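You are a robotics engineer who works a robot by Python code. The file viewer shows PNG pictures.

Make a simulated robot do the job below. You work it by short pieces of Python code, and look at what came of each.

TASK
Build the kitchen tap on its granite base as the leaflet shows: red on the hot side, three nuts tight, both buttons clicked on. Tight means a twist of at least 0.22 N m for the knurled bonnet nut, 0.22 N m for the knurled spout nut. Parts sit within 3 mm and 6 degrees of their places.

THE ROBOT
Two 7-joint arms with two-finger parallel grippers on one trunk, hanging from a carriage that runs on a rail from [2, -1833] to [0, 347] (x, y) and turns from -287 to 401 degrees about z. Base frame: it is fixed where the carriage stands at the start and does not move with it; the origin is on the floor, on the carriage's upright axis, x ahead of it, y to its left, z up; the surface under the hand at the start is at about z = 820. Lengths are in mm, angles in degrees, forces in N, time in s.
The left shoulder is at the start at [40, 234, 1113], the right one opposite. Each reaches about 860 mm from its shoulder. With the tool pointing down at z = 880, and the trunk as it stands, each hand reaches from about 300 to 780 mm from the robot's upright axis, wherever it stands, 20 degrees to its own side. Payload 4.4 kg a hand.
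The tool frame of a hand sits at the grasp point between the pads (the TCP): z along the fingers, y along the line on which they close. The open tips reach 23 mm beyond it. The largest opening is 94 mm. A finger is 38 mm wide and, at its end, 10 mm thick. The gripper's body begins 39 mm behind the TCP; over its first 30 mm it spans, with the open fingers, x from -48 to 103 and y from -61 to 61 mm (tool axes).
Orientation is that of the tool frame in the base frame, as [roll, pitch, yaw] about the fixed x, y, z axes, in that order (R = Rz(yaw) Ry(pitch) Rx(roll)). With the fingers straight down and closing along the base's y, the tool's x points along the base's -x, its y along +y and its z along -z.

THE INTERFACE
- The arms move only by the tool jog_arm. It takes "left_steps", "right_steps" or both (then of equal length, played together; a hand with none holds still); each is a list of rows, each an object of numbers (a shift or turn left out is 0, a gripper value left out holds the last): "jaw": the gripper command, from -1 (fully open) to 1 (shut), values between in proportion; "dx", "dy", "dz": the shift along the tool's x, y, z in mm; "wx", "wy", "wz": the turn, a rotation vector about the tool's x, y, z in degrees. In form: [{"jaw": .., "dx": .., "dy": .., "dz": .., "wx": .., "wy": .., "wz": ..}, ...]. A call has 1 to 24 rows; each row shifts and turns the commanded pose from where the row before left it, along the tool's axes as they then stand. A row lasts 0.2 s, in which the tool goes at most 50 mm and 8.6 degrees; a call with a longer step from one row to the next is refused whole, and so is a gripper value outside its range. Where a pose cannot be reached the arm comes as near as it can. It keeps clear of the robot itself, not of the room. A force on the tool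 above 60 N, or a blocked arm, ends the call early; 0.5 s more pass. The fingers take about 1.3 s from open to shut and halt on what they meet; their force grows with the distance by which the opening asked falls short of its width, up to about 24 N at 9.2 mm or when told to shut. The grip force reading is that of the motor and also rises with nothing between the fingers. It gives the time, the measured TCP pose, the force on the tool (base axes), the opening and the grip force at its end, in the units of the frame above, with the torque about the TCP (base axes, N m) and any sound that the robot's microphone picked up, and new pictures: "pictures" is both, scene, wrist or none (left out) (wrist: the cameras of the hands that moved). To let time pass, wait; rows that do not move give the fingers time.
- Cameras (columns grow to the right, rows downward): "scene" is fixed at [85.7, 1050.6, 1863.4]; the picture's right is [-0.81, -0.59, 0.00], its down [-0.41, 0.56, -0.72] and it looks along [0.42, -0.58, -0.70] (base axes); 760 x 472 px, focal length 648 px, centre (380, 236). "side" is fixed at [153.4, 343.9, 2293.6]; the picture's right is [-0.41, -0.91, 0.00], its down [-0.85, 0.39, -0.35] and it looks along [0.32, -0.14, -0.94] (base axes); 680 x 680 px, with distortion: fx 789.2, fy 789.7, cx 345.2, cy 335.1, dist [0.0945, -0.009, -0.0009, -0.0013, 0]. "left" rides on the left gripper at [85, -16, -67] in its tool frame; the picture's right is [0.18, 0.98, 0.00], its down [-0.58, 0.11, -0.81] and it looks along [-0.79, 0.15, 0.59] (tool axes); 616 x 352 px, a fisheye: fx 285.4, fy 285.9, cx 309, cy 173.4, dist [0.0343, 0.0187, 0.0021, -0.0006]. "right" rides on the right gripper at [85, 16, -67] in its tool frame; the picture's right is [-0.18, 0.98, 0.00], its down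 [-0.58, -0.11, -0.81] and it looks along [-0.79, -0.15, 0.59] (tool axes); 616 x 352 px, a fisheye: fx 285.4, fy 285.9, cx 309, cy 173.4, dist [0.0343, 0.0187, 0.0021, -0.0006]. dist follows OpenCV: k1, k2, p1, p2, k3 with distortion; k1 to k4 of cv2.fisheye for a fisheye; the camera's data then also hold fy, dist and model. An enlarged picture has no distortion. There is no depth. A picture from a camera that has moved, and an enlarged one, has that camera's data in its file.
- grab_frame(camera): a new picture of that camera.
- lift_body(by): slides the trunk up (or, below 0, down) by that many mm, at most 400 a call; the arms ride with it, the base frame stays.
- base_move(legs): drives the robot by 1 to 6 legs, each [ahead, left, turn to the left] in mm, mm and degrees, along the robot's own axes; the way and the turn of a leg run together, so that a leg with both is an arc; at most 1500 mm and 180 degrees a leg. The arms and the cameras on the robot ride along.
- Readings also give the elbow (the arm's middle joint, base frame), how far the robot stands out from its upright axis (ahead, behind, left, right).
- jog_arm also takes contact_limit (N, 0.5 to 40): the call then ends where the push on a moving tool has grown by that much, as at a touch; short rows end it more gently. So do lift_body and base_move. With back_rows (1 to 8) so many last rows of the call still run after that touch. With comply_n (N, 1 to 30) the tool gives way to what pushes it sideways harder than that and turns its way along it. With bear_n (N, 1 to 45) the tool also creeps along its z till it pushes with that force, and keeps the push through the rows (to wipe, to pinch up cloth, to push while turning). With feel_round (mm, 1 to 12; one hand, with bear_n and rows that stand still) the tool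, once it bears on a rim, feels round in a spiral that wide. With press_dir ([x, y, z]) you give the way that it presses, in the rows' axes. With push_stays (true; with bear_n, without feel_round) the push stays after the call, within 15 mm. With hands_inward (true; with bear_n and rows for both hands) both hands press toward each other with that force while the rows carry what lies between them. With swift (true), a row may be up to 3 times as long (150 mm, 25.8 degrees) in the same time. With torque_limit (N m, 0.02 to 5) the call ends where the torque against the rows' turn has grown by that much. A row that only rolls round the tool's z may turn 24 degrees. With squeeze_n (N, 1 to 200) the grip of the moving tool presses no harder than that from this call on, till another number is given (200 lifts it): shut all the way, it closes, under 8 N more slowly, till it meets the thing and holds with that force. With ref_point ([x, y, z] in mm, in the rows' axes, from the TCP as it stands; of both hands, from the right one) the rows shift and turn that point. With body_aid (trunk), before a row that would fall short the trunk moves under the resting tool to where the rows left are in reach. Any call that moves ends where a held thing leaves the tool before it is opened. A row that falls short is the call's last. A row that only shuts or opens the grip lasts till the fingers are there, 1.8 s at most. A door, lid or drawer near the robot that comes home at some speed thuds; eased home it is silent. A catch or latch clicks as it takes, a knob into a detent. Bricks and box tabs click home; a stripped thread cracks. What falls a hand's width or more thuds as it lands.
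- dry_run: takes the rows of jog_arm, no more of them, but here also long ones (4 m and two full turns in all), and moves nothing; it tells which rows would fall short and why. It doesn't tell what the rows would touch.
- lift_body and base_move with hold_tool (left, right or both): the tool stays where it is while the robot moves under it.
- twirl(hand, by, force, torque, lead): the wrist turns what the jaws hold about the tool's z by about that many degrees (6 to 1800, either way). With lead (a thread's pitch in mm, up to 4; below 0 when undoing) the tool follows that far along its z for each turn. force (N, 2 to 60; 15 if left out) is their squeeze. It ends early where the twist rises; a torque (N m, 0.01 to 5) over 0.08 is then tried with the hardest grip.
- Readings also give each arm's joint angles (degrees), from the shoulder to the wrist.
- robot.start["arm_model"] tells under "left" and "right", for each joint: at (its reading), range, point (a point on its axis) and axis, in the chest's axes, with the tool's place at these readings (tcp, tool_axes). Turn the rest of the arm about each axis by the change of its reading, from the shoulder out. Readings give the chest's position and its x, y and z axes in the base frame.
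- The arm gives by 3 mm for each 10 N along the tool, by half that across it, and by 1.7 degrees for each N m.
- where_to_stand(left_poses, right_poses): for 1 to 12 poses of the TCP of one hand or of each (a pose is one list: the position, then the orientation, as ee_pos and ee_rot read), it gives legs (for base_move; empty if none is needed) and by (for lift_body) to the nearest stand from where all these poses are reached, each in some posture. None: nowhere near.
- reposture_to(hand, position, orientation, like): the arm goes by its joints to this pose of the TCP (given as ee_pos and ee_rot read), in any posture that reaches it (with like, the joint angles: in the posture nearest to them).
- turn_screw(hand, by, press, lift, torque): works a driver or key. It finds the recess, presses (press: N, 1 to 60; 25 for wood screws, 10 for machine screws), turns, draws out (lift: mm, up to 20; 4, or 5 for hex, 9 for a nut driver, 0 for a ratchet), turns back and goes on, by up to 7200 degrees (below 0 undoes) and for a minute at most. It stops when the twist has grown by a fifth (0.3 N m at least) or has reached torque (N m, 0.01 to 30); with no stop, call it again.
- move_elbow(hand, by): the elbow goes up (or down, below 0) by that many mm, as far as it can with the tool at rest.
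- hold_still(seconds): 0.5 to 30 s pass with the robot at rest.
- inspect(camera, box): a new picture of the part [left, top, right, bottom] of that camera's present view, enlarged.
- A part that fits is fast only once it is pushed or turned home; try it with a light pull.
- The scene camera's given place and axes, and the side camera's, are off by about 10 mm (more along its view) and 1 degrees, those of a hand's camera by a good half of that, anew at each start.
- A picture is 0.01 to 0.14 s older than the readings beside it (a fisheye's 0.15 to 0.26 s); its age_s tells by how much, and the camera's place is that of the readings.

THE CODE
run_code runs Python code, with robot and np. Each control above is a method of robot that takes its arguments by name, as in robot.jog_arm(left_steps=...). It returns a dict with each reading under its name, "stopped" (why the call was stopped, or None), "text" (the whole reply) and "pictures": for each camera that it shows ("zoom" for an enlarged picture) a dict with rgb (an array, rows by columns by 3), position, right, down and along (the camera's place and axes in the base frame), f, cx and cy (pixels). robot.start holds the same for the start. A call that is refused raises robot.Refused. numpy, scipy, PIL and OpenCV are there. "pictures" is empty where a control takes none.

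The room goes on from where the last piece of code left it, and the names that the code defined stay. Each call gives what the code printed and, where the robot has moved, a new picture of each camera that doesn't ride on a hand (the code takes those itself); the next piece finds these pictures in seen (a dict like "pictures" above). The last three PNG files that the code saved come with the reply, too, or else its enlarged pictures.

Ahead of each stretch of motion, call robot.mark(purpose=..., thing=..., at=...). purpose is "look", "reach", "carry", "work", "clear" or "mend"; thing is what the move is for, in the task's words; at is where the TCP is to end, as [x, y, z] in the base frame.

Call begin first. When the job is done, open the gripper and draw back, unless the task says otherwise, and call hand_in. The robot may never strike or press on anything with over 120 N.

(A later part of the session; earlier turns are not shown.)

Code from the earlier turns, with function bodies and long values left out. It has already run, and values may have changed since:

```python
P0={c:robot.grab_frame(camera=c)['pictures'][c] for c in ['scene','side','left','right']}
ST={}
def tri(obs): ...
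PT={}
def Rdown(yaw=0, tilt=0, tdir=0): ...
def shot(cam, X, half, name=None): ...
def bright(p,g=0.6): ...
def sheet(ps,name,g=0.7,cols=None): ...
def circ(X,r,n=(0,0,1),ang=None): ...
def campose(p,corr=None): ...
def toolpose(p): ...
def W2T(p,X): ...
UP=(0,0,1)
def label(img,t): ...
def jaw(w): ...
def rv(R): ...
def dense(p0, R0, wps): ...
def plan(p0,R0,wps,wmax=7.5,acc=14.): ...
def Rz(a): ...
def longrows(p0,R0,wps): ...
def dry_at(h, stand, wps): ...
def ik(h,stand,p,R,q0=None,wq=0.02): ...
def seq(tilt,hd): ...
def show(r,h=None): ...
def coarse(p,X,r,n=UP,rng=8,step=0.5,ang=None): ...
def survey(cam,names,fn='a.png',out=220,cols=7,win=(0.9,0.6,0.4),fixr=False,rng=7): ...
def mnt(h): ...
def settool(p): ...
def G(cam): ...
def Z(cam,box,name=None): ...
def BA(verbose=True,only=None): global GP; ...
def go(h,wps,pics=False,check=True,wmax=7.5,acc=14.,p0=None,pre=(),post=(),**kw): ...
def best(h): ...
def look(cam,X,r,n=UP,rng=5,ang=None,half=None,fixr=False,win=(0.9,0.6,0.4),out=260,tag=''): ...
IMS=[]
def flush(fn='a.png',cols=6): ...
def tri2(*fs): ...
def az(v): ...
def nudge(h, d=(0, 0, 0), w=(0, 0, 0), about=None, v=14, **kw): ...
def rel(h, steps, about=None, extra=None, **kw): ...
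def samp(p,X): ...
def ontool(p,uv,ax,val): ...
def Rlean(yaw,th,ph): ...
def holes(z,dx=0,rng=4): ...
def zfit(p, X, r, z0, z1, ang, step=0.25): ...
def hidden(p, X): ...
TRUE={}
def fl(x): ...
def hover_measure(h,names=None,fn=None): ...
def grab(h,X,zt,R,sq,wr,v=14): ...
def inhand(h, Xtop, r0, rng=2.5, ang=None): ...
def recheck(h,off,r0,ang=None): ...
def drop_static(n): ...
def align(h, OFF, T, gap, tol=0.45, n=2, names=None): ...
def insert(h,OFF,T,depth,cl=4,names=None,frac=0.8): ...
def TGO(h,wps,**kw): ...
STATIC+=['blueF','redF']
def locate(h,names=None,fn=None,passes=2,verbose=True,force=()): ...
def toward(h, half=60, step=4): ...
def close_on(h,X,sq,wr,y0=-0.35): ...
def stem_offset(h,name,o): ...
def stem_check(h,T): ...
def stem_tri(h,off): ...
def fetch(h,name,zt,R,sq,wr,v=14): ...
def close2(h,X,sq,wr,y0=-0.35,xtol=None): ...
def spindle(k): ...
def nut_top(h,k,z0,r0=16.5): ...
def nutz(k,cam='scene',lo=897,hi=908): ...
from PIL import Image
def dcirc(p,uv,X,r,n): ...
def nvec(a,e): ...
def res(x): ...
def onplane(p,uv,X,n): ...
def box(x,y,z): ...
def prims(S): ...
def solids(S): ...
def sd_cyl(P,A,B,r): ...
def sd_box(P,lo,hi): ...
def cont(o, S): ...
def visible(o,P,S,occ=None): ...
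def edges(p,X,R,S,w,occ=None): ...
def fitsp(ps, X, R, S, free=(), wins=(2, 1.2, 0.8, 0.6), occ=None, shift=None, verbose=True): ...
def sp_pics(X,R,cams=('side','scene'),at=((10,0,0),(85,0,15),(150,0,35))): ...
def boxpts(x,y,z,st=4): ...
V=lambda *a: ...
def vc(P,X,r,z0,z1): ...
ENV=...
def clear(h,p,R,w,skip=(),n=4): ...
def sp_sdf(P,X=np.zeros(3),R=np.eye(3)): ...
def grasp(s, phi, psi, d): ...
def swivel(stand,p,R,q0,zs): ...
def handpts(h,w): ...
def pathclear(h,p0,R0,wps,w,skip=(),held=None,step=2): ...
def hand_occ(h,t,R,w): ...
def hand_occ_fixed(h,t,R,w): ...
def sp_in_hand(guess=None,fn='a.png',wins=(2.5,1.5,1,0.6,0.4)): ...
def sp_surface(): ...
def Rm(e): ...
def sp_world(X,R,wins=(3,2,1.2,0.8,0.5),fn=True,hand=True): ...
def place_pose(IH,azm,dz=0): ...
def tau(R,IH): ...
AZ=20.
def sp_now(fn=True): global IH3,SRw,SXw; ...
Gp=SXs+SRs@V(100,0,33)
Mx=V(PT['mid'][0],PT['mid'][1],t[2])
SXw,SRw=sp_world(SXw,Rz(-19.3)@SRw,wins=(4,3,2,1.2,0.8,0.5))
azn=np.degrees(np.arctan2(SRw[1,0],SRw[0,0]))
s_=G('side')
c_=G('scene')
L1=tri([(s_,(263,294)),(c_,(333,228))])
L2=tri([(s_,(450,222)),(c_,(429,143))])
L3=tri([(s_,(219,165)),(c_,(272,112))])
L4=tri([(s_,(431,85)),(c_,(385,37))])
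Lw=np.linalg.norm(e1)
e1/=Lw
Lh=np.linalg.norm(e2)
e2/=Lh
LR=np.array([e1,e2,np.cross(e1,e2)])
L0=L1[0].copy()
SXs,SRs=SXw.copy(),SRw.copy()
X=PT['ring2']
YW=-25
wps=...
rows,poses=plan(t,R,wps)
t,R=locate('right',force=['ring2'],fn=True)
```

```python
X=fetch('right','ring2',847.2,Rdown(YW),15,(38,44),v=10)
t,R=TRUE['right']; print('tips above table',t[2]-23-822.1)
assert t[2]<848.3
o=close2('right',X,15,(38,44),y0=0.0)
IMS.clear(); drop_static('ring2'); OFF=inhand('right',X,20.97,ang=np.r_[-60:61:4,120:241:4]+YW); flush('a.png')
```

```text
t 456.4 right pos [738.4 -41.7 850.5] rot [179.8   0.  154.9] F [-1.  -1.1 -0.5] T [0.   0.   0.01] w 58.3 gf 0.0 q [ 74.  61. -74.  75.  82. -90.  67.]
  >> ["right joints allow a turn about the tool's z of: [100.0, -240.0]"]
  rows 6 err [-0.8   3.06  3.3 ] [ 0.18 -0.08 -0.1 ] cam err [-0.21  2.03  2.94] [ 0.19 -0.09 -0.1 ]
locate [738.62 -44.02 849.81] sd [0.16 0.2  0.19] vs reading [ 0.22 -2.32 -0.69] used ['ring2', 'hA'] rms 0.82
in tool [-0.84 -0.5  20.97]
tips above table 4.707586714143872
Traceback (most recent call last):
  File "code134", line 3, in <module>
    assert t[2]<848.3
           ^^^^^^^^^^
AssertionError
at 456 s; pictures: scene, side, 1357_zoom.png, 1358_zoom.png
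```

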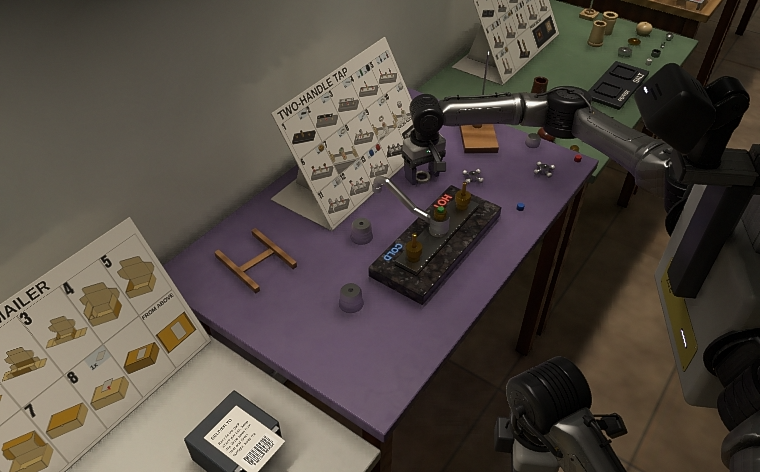

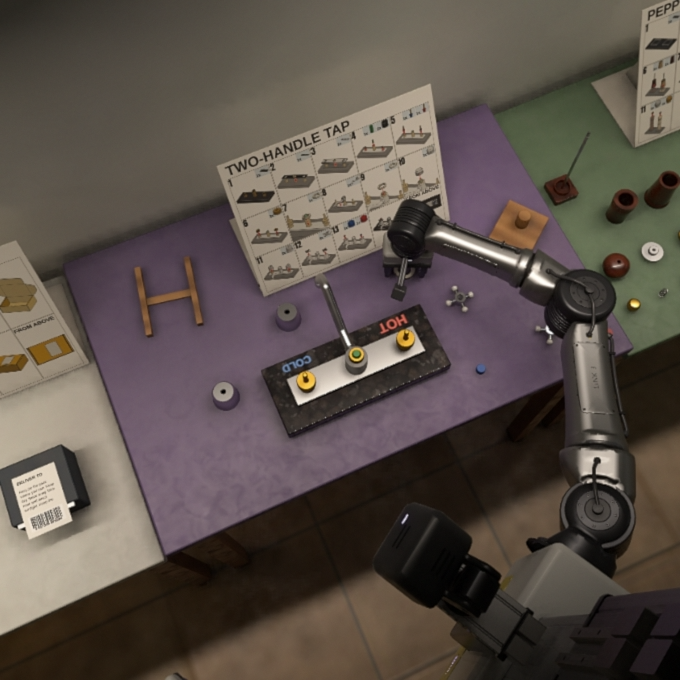

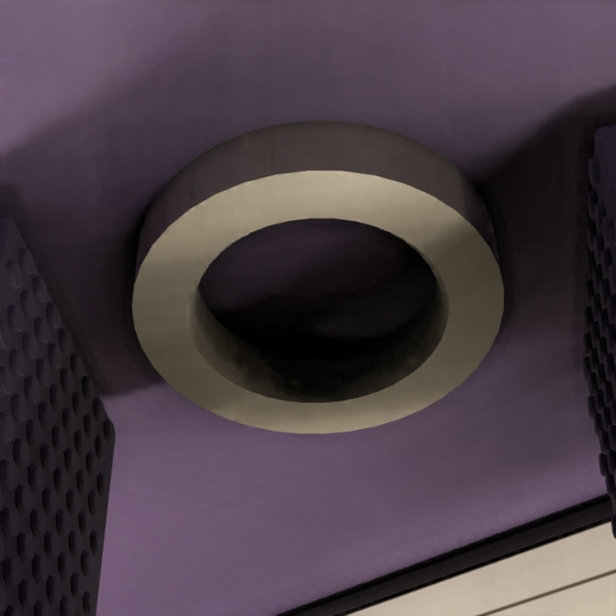

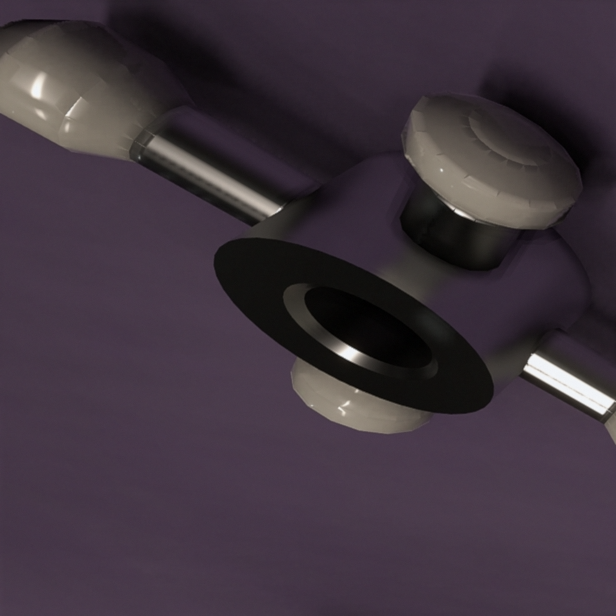

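```python
r=show(robot.jog_arm(right_steps=[dict(dz=3.0,dx=-0.5),{},{}],contact_limit=4),'right')
t,R=locate('right',force=['ring2']); print('tips above table',t[2]-23-822.1)
assert t[2]<848.3
o=close2('right',X,15,(38,44),y0=0.0)
IMS.clear(); drop_static('ring2'); OFF=inhand('right',X,20.97,ang=np.r_[-60:61:4,120:241:4]+YW); flush('a.png'); print(o)
```

```text
t 457.2 right pos [738.8 -42.3 846.5] rot [179.8   0.  154.9] F [-0.4 -0.6 -0.2] T [ 0.   -0.01 -0.01] w 58.3 gf 0.0 q [ 74.  61. -74.  75.  82. -90.  67.]
  >> ["right joints allow a turn about the tool's z of: [100.0, -240.0]"]
locate [738.64 -44.18 846.41] sd [0.16 0.2  0.19] vs reading [-0.16 -1.88 -0.09] used ['ring2', 'hA'] rms 0.83
tips above table 1.3073016365257217
t 459.0 right pos [738.8 -42.3 846.5] rot [179.8   0.  154.9] F [-0.6 -0.2  0.3] T [-0.03 -0.04  0.02] w 41.2 gf 13.3 q [ 74.  61. -74.  75.  82. -90.  67.]
  >> ["right joints allow a turn about the tool's z of: [100.0, -240.0]"]
locate [738.82 -42.74 846.32] sd [0.7 0.7 0.7] vs reading [ 0.02 -0.44 -0.18] used [] rms None
held at [-0.39  0.19 17.49] r 20.92 e 0.02 moved [0.07 2.08 0.  ]
[-0.77 -0.34 17.57]
at 459 s; pictures: scene, side, a.png
```

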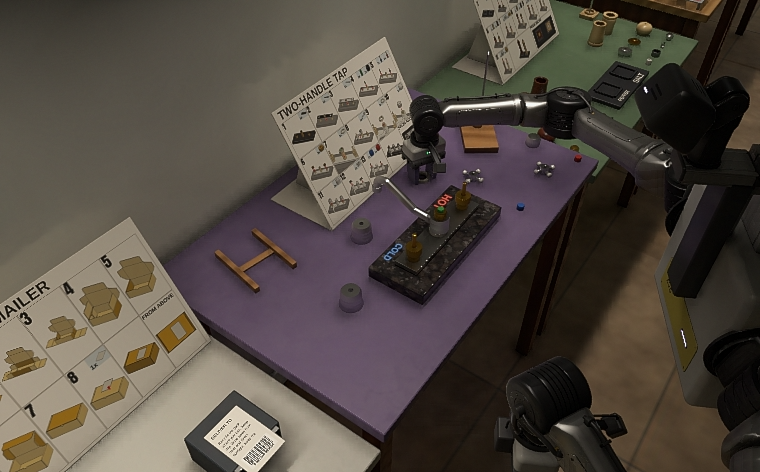

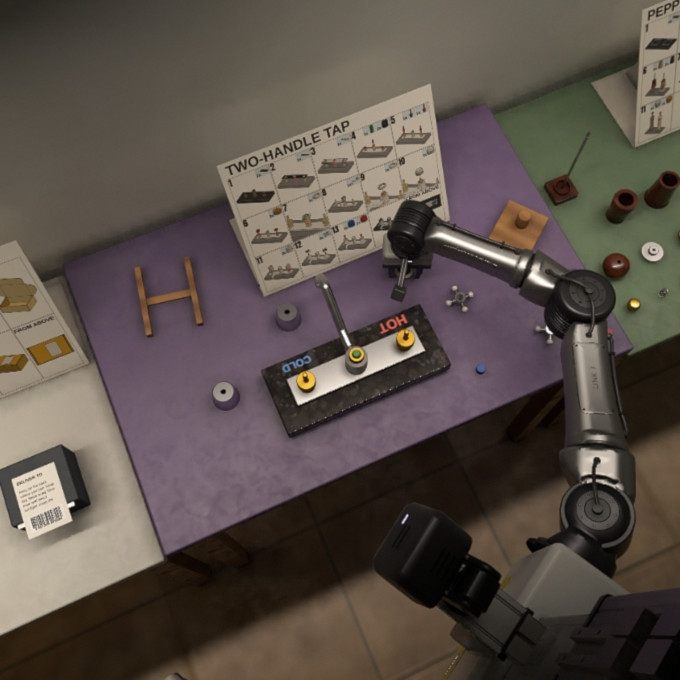

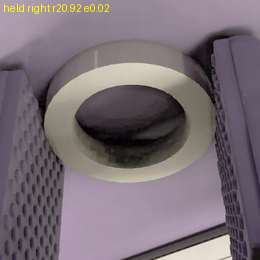

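```python
ENV.pop('ring2',None)
def visang(cam,X,r,occs,step=4):
    p=P0[cam] if cam in('side','scene') else G(cam); o=campose(p)[0]; a=np.arange(0,360,step); P=circ(X,r,UP,a); v=o-P; L=np.linalg.norm(v,axis=1,keepdims=True); v/=L
    s=np.r_[np.arange(1,20,1.5),np.arange(20,300,4)]; s=s[s<L.min()-5]; Q=P[:,None]+v[:,None]*s[None,:,None]; ok=np.ones(len(a),bool)
    for f in occs: ok&=f(Q).min(1)>0.3
    return a[ok]
def world_circle(h,X,r,extra=(),cams=('side','scene'),rng=3,tag='',win=(0.9,0.6,0.4)):
    t,R=TRUE.get(h) or best(h); occs=[hand_occ_fixed(h,t,R,ST[h+'_grip_width']+1.5)]+list(extra); fs=[]
    for c in cams:
        a=visang(c,X,r,occs)
        if len(a)<14: print('  ',c,'hidden',len(a)); continue
        f=look(c,X,r,rng=rng,ang=a,fixr=True,tag=tag,win=win); fs.append(f); print('  ',c,len(a),f['X']-X,round(f['e'],3))
    if len(fs)==2: Y,e=tri2(*fs); print('  circle at',Y,e); return Y
    return fs[0]['X'] if fs else None
t,R=TRUE['right']; M=PT['mid']; Rr=Rdown(YW); Pt=V(M[0],M[1],938+6.7)-Rr@OFF
wps=[dict(p=t+[0,0,70],R=Rr,v=28,r=40),dict(p=[640,75,995],R=Rr,v=42,r=50),dict(p=Pt+[0,0,22],R=Rr,v=30,r=15),dict(p=Pt,R=Rr,v=12)]
print(pathclear('right',t,R,wps,41.2,held=circ(OFF+[0,0,6.7],21),step=1))
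robot.mark(purpose='carry',thing='second white ring',at=fl(Pt-[0,0,26]))
r=TGO('right',wps); t,R=best('right'); IMS.clear()
Y=world_circle('right',t+R@OFF,20.97,tag='ring'); print('ring - post',Y-M)
f=look('right',t+R@OFF,20.97,rng=1.5,ang=np.r_[-60:61:4,120:241:4]+YW,tag='held'); print('in hand',W2T(f['p'],f['X']),f['r'])
t,R=locate('right',fn=True); print('by hand camera',t+R@OFF-M); flush('a.png')
Image.fromarray(bright(G('right'),0.7)).save('d.png')
```

```text
(13, [((0.1, 0), ('held', 'table')), ((1.2, 0), ('finger', 'table')), ((8.7, 13), ('held', 'mid')), ((9.0, 13), ('finger', 'mid')), ((25.0, 13), ('held', 'spout')), ((26.7, 13), ('finger', 'spout'))])
t 462.3 right pos [580.2 133.8 960.6] rot [179.8   0.  154.9] F [0.4 0.2 0. ] T [0.01 0.02 0.01] w 41.2 gf 13.8 q [  86.   51.  -75.  105.   90. -102.  107.]
  >> ["right joints allow a turn about the tool's z of: [60.0, -280.0]"]
  rows 16 err [ 0.81 -1.44 -1.59] [ 0.18 -0.08 -0.1 ] cam err [ 1.63 -2.53 -1.34] [ 0.28 -0.08 -0.17]
   side 17 [-1.93  1.06  0.  ] 0.017
   scene 46 [ 0.6  -0.92  0.  ] 0.081
  circle at [579.28 134.98 945.79] [0.94 0.94]
ring - post [-0.54 -0.26 18.22]
in hand [-0.5   0.14 17.61] 20.90687388052659
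locate [580.43 133.68 961.48] sd [0.31 0.29 0.25] vs reading [ 0.23 -0.12  0.88] used ['bellB', 'hB', 'bbtn'] rms 0.5
by hand camera [ 1.07 -1.48 16.43]
at 462 s; pictures: scene, side, a.png, d.png
```

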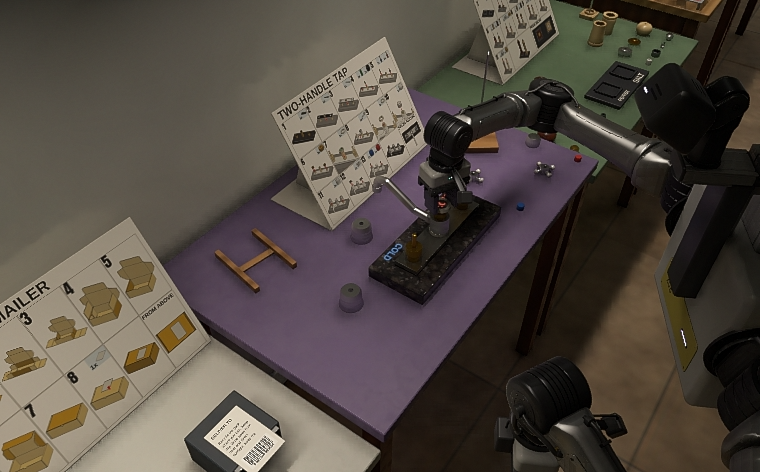

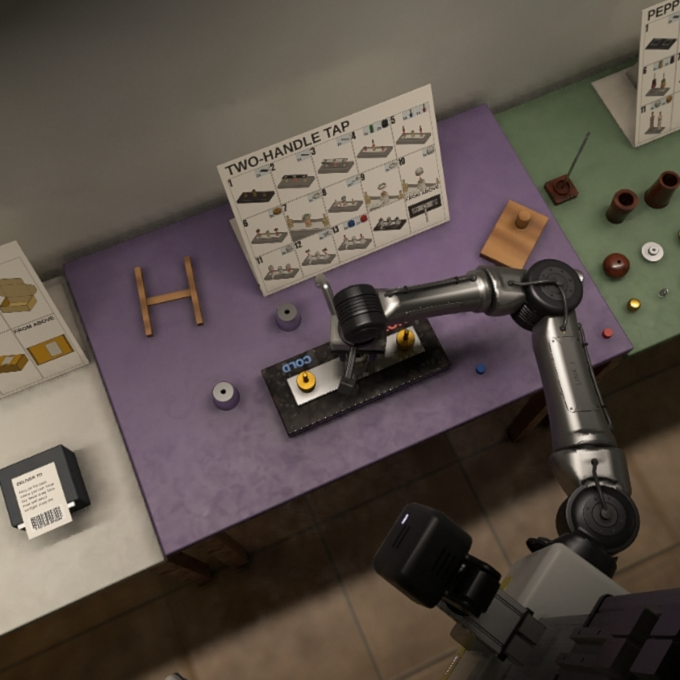

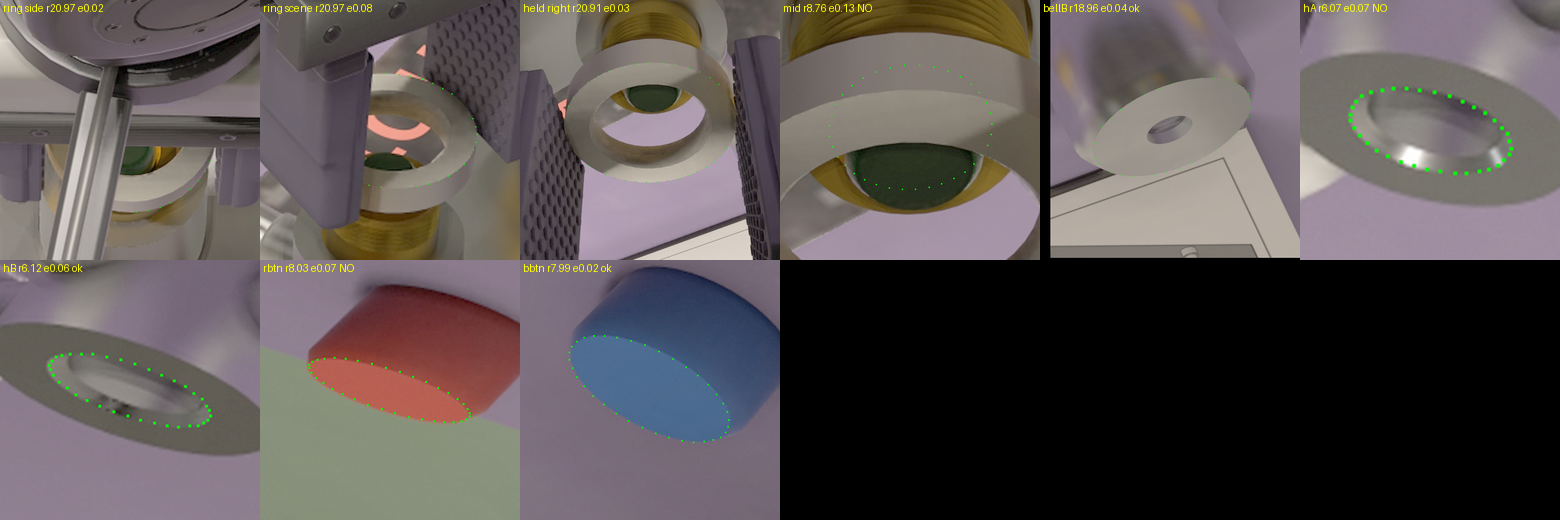

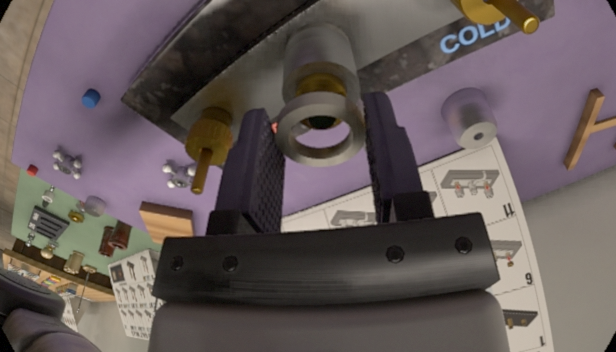

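```python
OFFb=OFF+[0,0,6.7]; STATIC[:]=[n for n in STATIC if n!='mid']
e=t+R@OFFb-M+V(0.13,-0.15,0); r=rel('right',[(-e[0],-e[1],-4),(0,0,-(e[2]-6.5)),{},{},{}])
t,R=locate('right'); e=t+R@OFFb-M; print('by hand camera',e); IMS.clear()
Y=world_circle('right',t+R@OFF,20.97,cams=('scene',),tag='ring'); print('scene',Y+[0,0,-6.7]-M); flush('a.png')
```

```text
t 463.4 right pos [579.5 136.2 954.9] rot [179.8   0.  154.9] F [ 0.3  0.8 -0.2] T [0.   0.   0.01] w 41.2 gf 13.0 q [  85.   51.  -75.  105.   90. -101.  108.]
  >> ["right joints allow a turn about the tool's z of: [60.0, -280.0]"]
  err [0.01 0.99 0.52] [-0.07  0.01  0.02]
locate [578.99 135.68 954.44] sd [0.3  0.28 0.24] vs reading [-0.51 -0.52 -0.46] used ['bellB', 'hA', 'hB', 'bbtn'] rms 0.59
by hand camera [-0.36  0.54  2.69]
   scene 46 [-0.   -0.32  0.  ] 0.037
scene [-0.38  0.19  2.69]
at 463 s; pictures: scene, side, a.png
```

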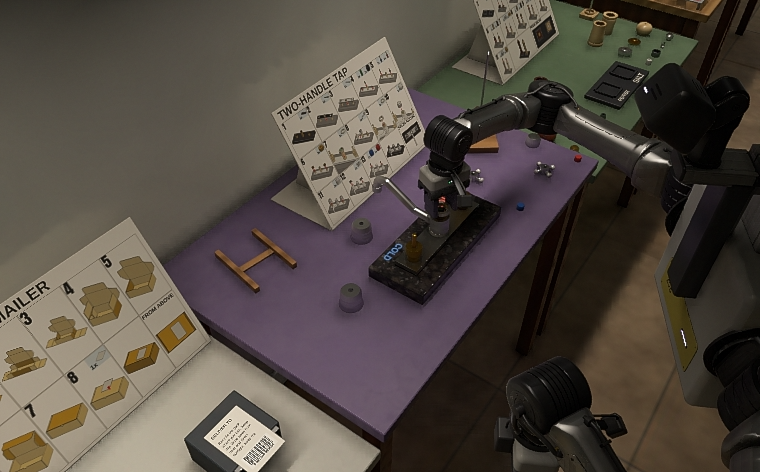

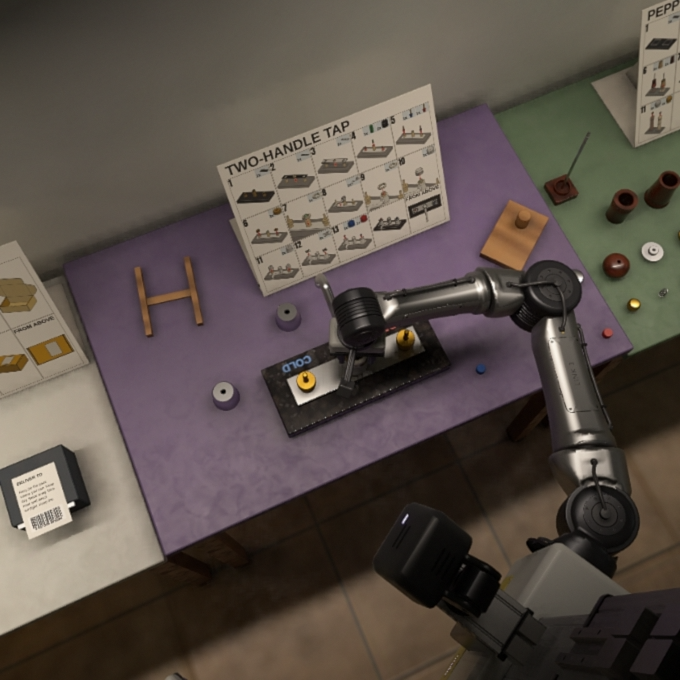

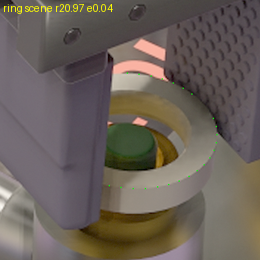

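```python
e,r=insert('right',OFFb,M,15.0,cl=4)
sheet([shot('scene',M-[0,0,10],40),shot('right',M-[0,0,10],40)],'a.png',0.55)
```

```text
t 465.1 right pos [577.9 136.8 937.8] rot [179.8   0.  154.9] F [-0.5  0.3  0.2] T [ 0.02  0.02 -0.01] w 41.2 gf 12.6 q [  83.   51.  -76.  105.   88. -100.  108.]
STOPPED stopped in row 5 (right hand): the force on the tool changed by as much as was asked; the commanded pose now lies on the row's line, as far along as the tool got
  >> ["right joints allow a turn about the tool's z of: [60.0, -280.0]", "stopped in row 5 (right hand): the force on the tool changed by as much as was asked; the commanded pose now lies on the row's line, as far along as the tool got"]
  err [-1.44  1.5   1.38] [ 0.04 -0.03  0.02]
locate [578.77 135.93 937.5 ] sd [0.29 0.29 0.22] vs reading [ 0.87 -0.87 -0.3 ] used ['bellB', 'hA', 'bbtn'] rms 0.28
  held point - target [ -0.58   0.78 -14.25]
at 465 s; pictures: scene, side, a.png
```

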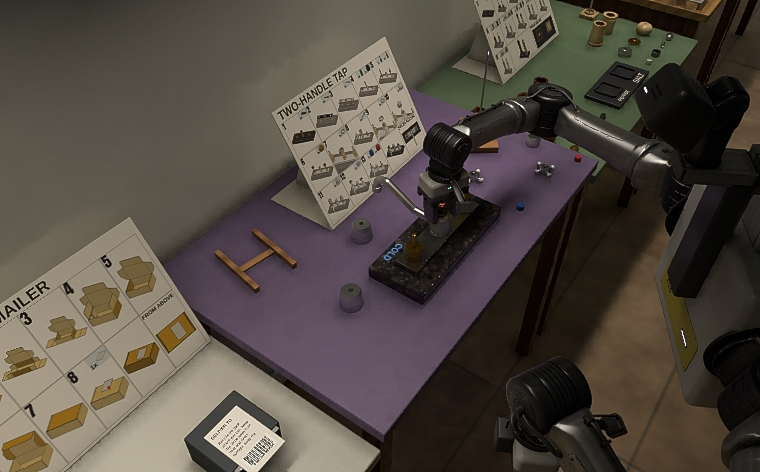

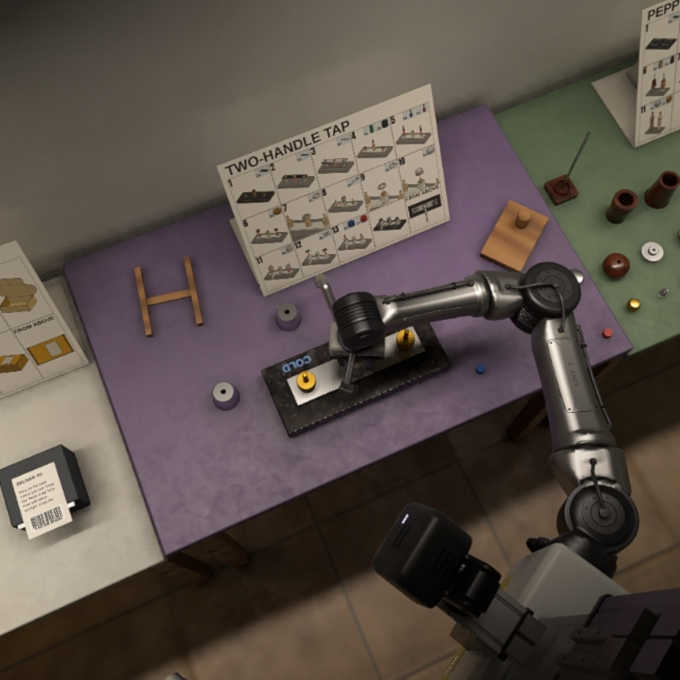

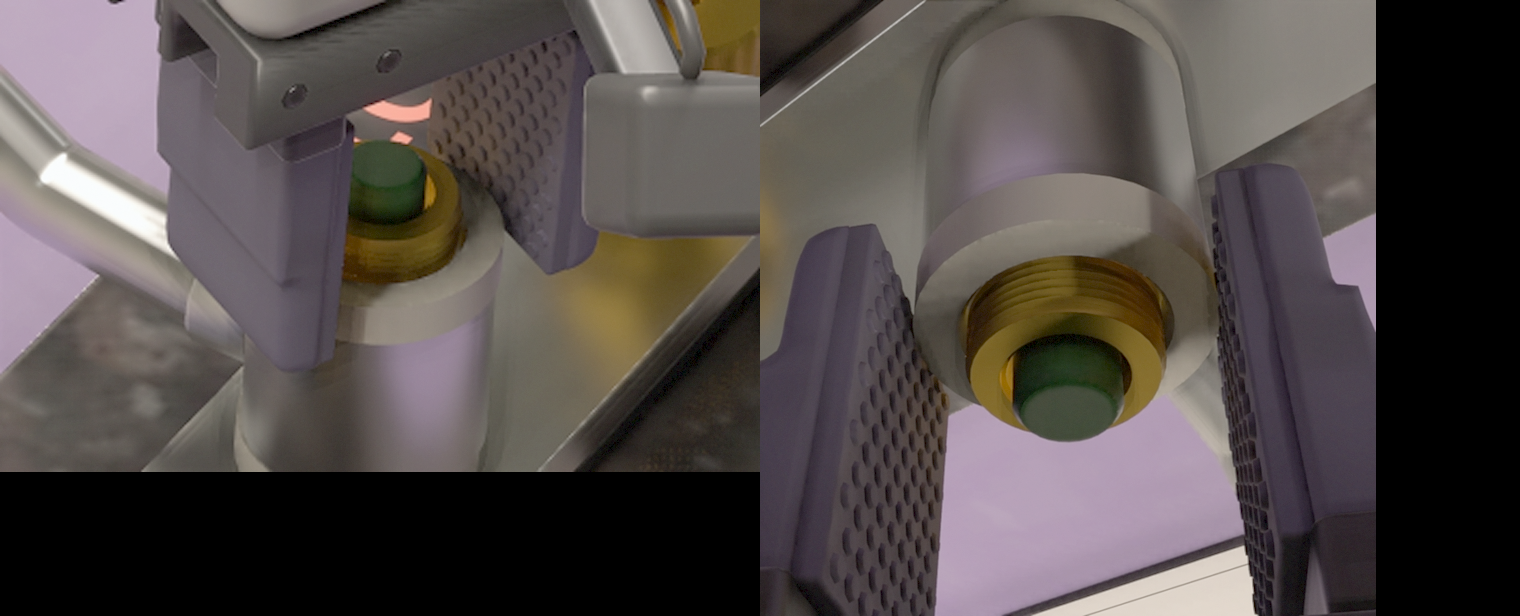

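```python
robot.mark(purpose='clear',thing='second white ring',at=fl([t[0],t[1],985]))
r=show(robot.jog_arm(right_steps=[{'jaw':jaw(58)}]),'right')
ENV['mid']=lambda P:np.minimum(vc(P,PT['mid'],13.5,860,933.5),vc(P,PT['mid'],21.5,860,920)); ENV['cap']=lambda P:vc(P,PT['cap'],20,820,846.5)
t,R=TRUE['right']; X=PT['cap']; YC=-25
wps=[dict(p=[t[0],t[1],995],R=R,v=30,r=25),dict(p=[X[0],-130,985],R=Rdown(YC),v=46,r=60),dict(p=[X[0],X[1],940],R=Rdown(YC),v=42,r=40),dict(p=[X[0],X[1],882],R=Rdown(YC),v=22)]
print(pathclear('right',t,R,wps,58,step=1))
robot.mark(purpose='reach',thing='knurled spout nut',at=fl([X[0],X[1],849.5]))
r=TGO('right',wps)
IMS.clear(); t,R=locate('right',fn=True); f=look('right',X,15.0,rng=4,tag='cap'); print('cap by hand camera',f['X'],f['r']); flush('a.png')
SXw,SRw=sp_world(SXs,SRs,fn=False,wins=(2,1.2,0.8,0.5))
sheet([shot('scene',M-[0,0,15],40),shot('right',X-[0,0,10],35)],'b.png',0.55)
```

```text
t 465.9 right pos [578.  136.8 937.8] rot [179.9   0.  154.9] F [-0.2  0.3  0.2] T [ 0.01 -0.01 -0.01] w 58.2 gf 0.0 q [  83.   51.  -76.  105.   88. -100.  108.]
  >> ["right joints allow a turn about the tool's z of: [60.0, -280.0]"]
(18, [((7.3, 0), ('finger', 'mid')), ((8.2, 0), ('finger', 'spout')), ((15.4, 18), ('finger', 'cap')), ((30.1, 6), ('finger', 'hot')), ((37.0, 18), ('finger', 'table')), ((41.9, 0), ('finger', 'cold'))])
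t 470.2 right pos [ 579.7 -343.6  881. ] rot [179.8   0.  154.9] F [-0.6 -0.3 -0.6] T [0.02 0.   0.02] w 58.2 gf 0.1 q [ 77. 106. -85.  96.  93. -83.  44.]
  >> ["right joints allow a turn about the tool's z of: [120.0, -210.0]"]
  rows 21 err [ 0.94 -0.02 -1.  ] [ 0.18 -0.08 -0.1 ] cam err [ 1.67 -1.1  -0.81] [ 0.3  -0.05 -0.01]
locate [ 580.06 -344.14  881.1 ] sd [0.7 0.7 0.7] vs reading [ 0.36 -0.54  0.1 ] used [] rms None
cap by hand camera [ 579.27 -341.63  846.19] 14.881247286394327
spout [579.68 135.21 893.78] sd [0.03 0.03 0.05 0.06 0.03 0.02] med 0.043 n [122, 61, 39, 152, 126, 67] {} {}
hub bottom - post top [ -1.02   0.13 -51.76] turn from upright [0.54 2.77 0.39]
at 470 s; pictures: scene, side, a.png, b.png
```

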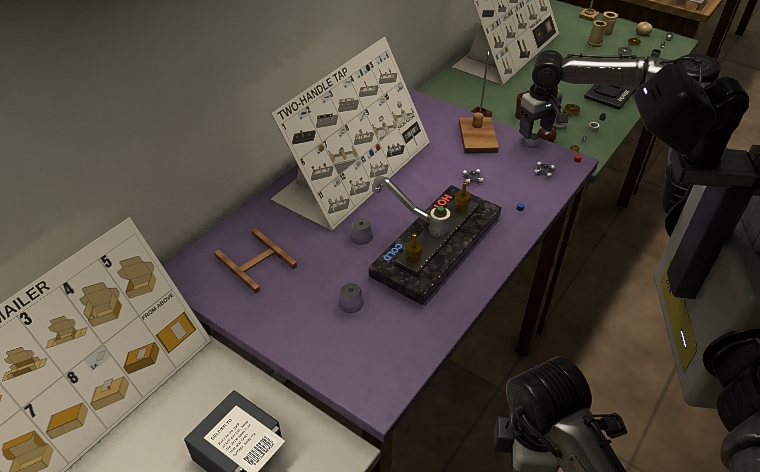

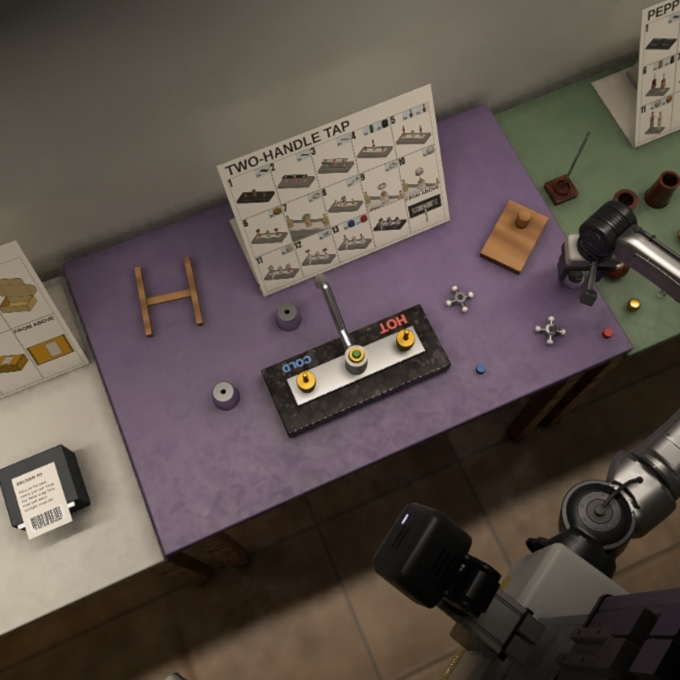

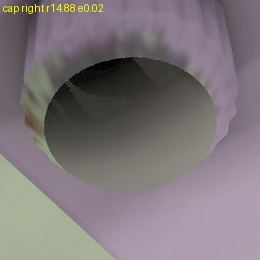

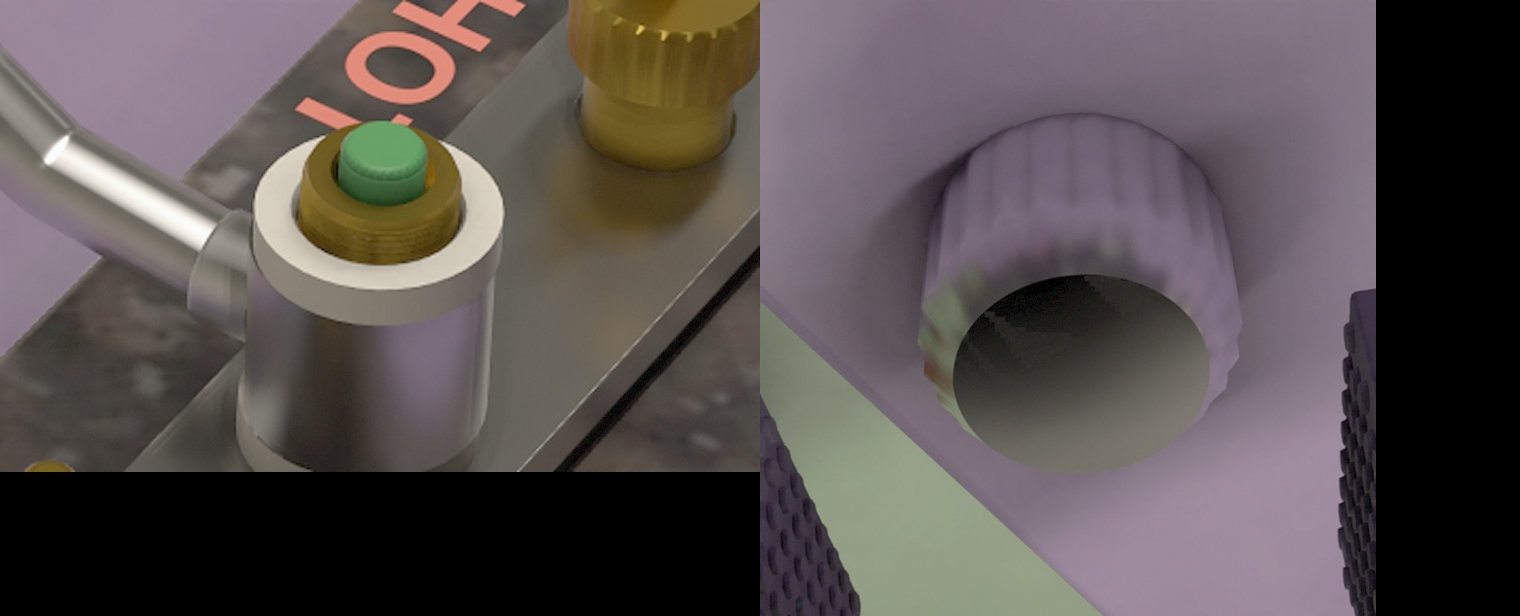

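```python
IMS.clear(); fs=look('scene',f['X'],15.0,rng=3,ang=np.arange(20,220,4),tag='cap'); print('scene',fs['X'],fs['r'],tri2(f,fs))
fb=look('right',V(f['X'][0],f['X'][1],822),19.3,rng=0,ang=np.arange(105,206,3),win=(1.5,1,0.6),fixr=True,tag='foot'); print('foot',fb['X']-f['X'])
Xc=f['X'].copy()
TGO('right',[dict(p=[Xc[0],Xc[1],849.3],R=Rdown(YC),v=14)],contact_limit=6)
t,R=locate('right'); f2=look('right',Xc,15.0,rng=4,tag='cap'); o=R.T@(f2['X']-t); print('cap top in tool',o,f2['r']); flush('a.png')
```

```text
scene [ 578.96 -343.61  846.19] 15.020485795210304 (array([ 577.88, -340.74,  848.2 ]), array([0.09, 0.09]))
foot [ -0.05  -0.11 -24.19]
t 472.3 right pos [ 577.4 -340.1  849.4] rot [-179.5    0.   154.9] F [-0.4 -0.3 -0.2] T [ 0.   -0.02 -0.01] w 58.2 gf 0.0 q [ 75. 105. -88.  97.  92. -78.  46.]
  >> ["right joints allow a turn about the tool's z of: [120.0, -210.0]"]
  rows 7 err [-1.87  1.53  0.1 ] [-0.45  0.21 -0.1 ] cam err [-1.6   1.52  0.3 ] [-0.47  0.09 -0.11]
locate [ 577.53 -340.11  849.5 ] sd [0.7 0.7 0.7] vs reading [ 0.13 -0.01  0.1 ] used [] rms None
cap top in tool [-1.31 -1.78  3.33] 14.803314147447985
at 472 s; pictures: scene, side, a.png
```

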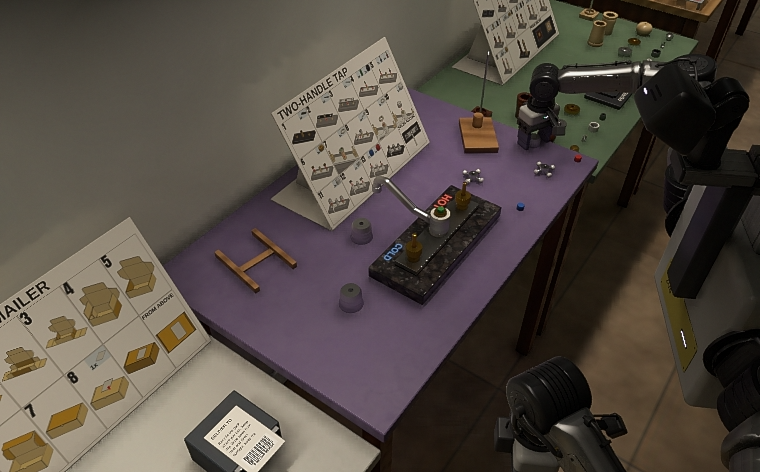

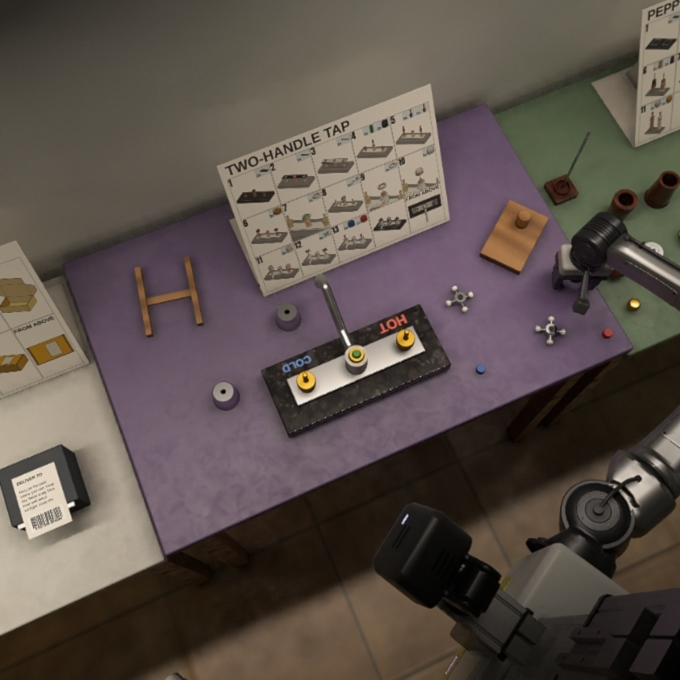

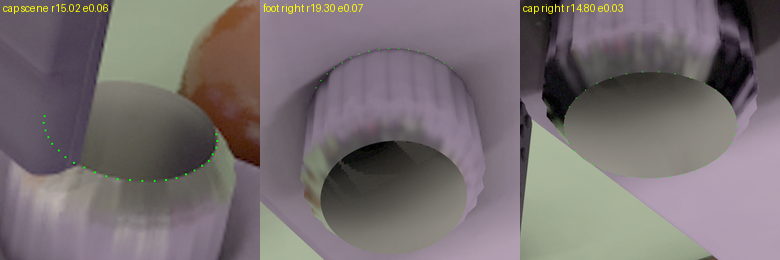

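```python
def toolcircle(h,guess,r,ang=None,rng=3,tag='',win=(0.9,0.6,0.4)):
    # a level circle of known radius, in tool axes, range from its apparent size
    t,R=toolpose(G(h)); f=look(h,t+R@np.array(guess),r,rng=rng,ang=ang,tag=tag,win=win); o=campose(f['p'])[0]; X=o+(f['X']-o)*r/f['r']; q=W2T(f['p'],X); print(tag,'in tool',q,'r',round(f['r'],2),'e',round(f['e'],3)); return q
IMS.clear(); o=toolcircle('right',o,15.0,tag='cap')
r=show(robot.jog_arm(right_steps=[dict(dx=float(o[0]),dy=float(o[1]-0.15)),{},{},{}]),'right')
o=toolcircle('right',[0,0,o[2]],15.0,tag='cap'); flush('a.png')
```

```text
cap in tool [-2.54 -1.95  4.27] r 14.82 e 0.035
t 473.2 right pos [ 577.4 -342.   849.7] rot [-179.6    0.   154.9] F [-0.6 -0.6 -0.1] T [ 0.    0.02 -0.03] w 58.2 gf 0.0 q [ 75. 105. -88.  96.  92. -78.  45.]
  >> ["right joints allow a turn about the tool's z of: [120.0, -210.0]"]
cap in tool [-0.8   0.45  4.23] r 15.01 e 0.035
at 473 s; pictures: scene, side, a.png
```

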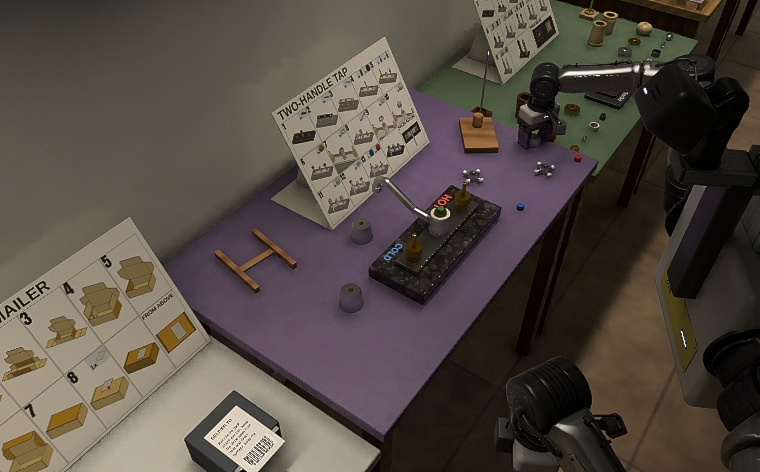

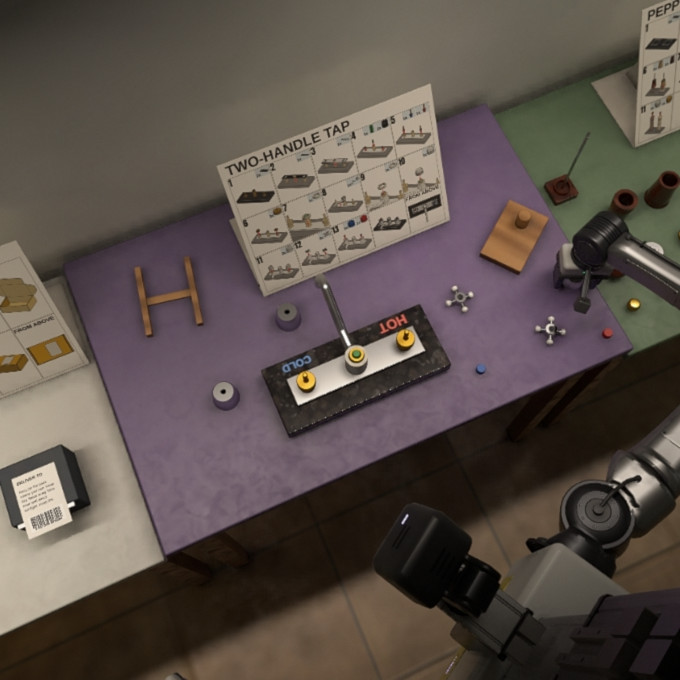

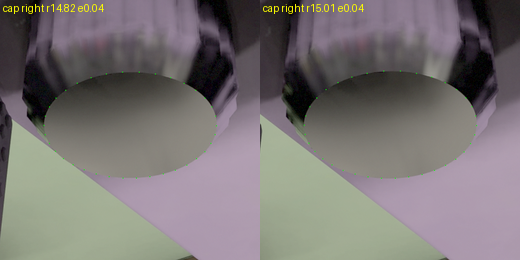

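```python
r=show(robot.jog_arm(right_steps=[{'jaw':1},{},{}],squeeze_n=18),'right'); assert 35<r['right_grip_width']<42
IMS.clear(); OFF=toolcircle('right',o,15.0,tag='cap',rng=1.5); t,R=best('right'); CH=t[2]-OFF[2]-822; print('cap height',CH); OFFb=OFF+[0,0,CH]
ENV.pop('cap',None); TRUE.pop('right',None); Rr=Rdown(-25); Pt=V(M[0],M[1],938.5)-Rr@OFFb
wps=[dict(p=t+[0,0,100],R=Rr,v=32,r=60),dict(p=[580,-110,1000],R=Rr,v=46,r=60),dict(p=Pt+[0,0,28],R=Rr,v=36,r=20),dict(p=Pt,R=Rr,v=12)]
print(pathclear('right',t,R,wps,39,held=circ(OFFb,20),step=1))
robot.mark(purpose='carry',thing='knurled spout nut',at=fl(Pt-[0,0,12]))
r=TGO('right',wps)
o2=toolcircle('right',OFF,15.0,tag='cap',rng=1.5)
t,R=locate('right',fn=True); print('by hand camera',t+R@OFFb-M)
Y=world_circle('right',t+R@OFF,15.0,cams=('scene',),tag='cap'); print('scene',None if Y is None else Y-[0,0,CH]-M); flush('a.png',7)
sheet([shot('scene',M+[0,0,12],40),shot('right',M+[0,0,8],40)],'b.png',0.55)
```

```text
t 475.0 right pos [ 577.4 -342.   849.8] rot [-179.6    0.   154.9] F [ 0.5 -0.2 -0.1] T [-0.04 -0.01 -0.02] w 36.8 gf 16.3 q [ 75. 105. -88.  96.  92. -78.  45.]
  >> ["right joints allow a turn about the tool's z of: [120.0, -210.0]"]
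cap in tool [-0.65  0.11  4.11] r 15.02 e 0.053
cap height 23.877088411095087
(20, [((-0.2, 0), ('held', 'table')), ((4.7, 0), ('finger', 'table')), ((8.2, 20), ('held', 'mid')), ((11.6, 20), ('finger', 'mid')), ((25.5, 20), ('held', 'spout')), ((30.9, 20), ('finger', 'spout'))])
t 479.7 right pos [577.6 134.6 967. ] rot [180.   -0.1 155.3] F [ 0.9 -0.3  0. ] T [ 0.01 -0.04 -0.03] w 36.8 gf 15.6 q [  89.   51.  -77.  105.   92. -101.  107.]
  >> ["right joints allow a turn about the tool's z of: [60.0, -280.0]"]
  rows 23 err [-1.59 -0.82  0.51] [0.04 0.09 0.3 ] cam err [ 0.18 -1.48 -0.06] [0.01 0.04 0.28]
cap in tool [-1.06  0.06  4.44] r 14.94 e 0.037
locate [578.35 133.44 967.7 ] sd [0.31 0.31 0.25] vs reading [ 0.75 -1.16  0.7 ] used ['bellB', 'bbtn'] rms 0.3
by hand camera [-0.88 -1.97 12.14]
   scene 49 [-0.18 -0.79  0.  ] 0.066
scene [-1.03 -2.77 12.14]
at 480 s; pictures: scene, side, a.png, b.png
```

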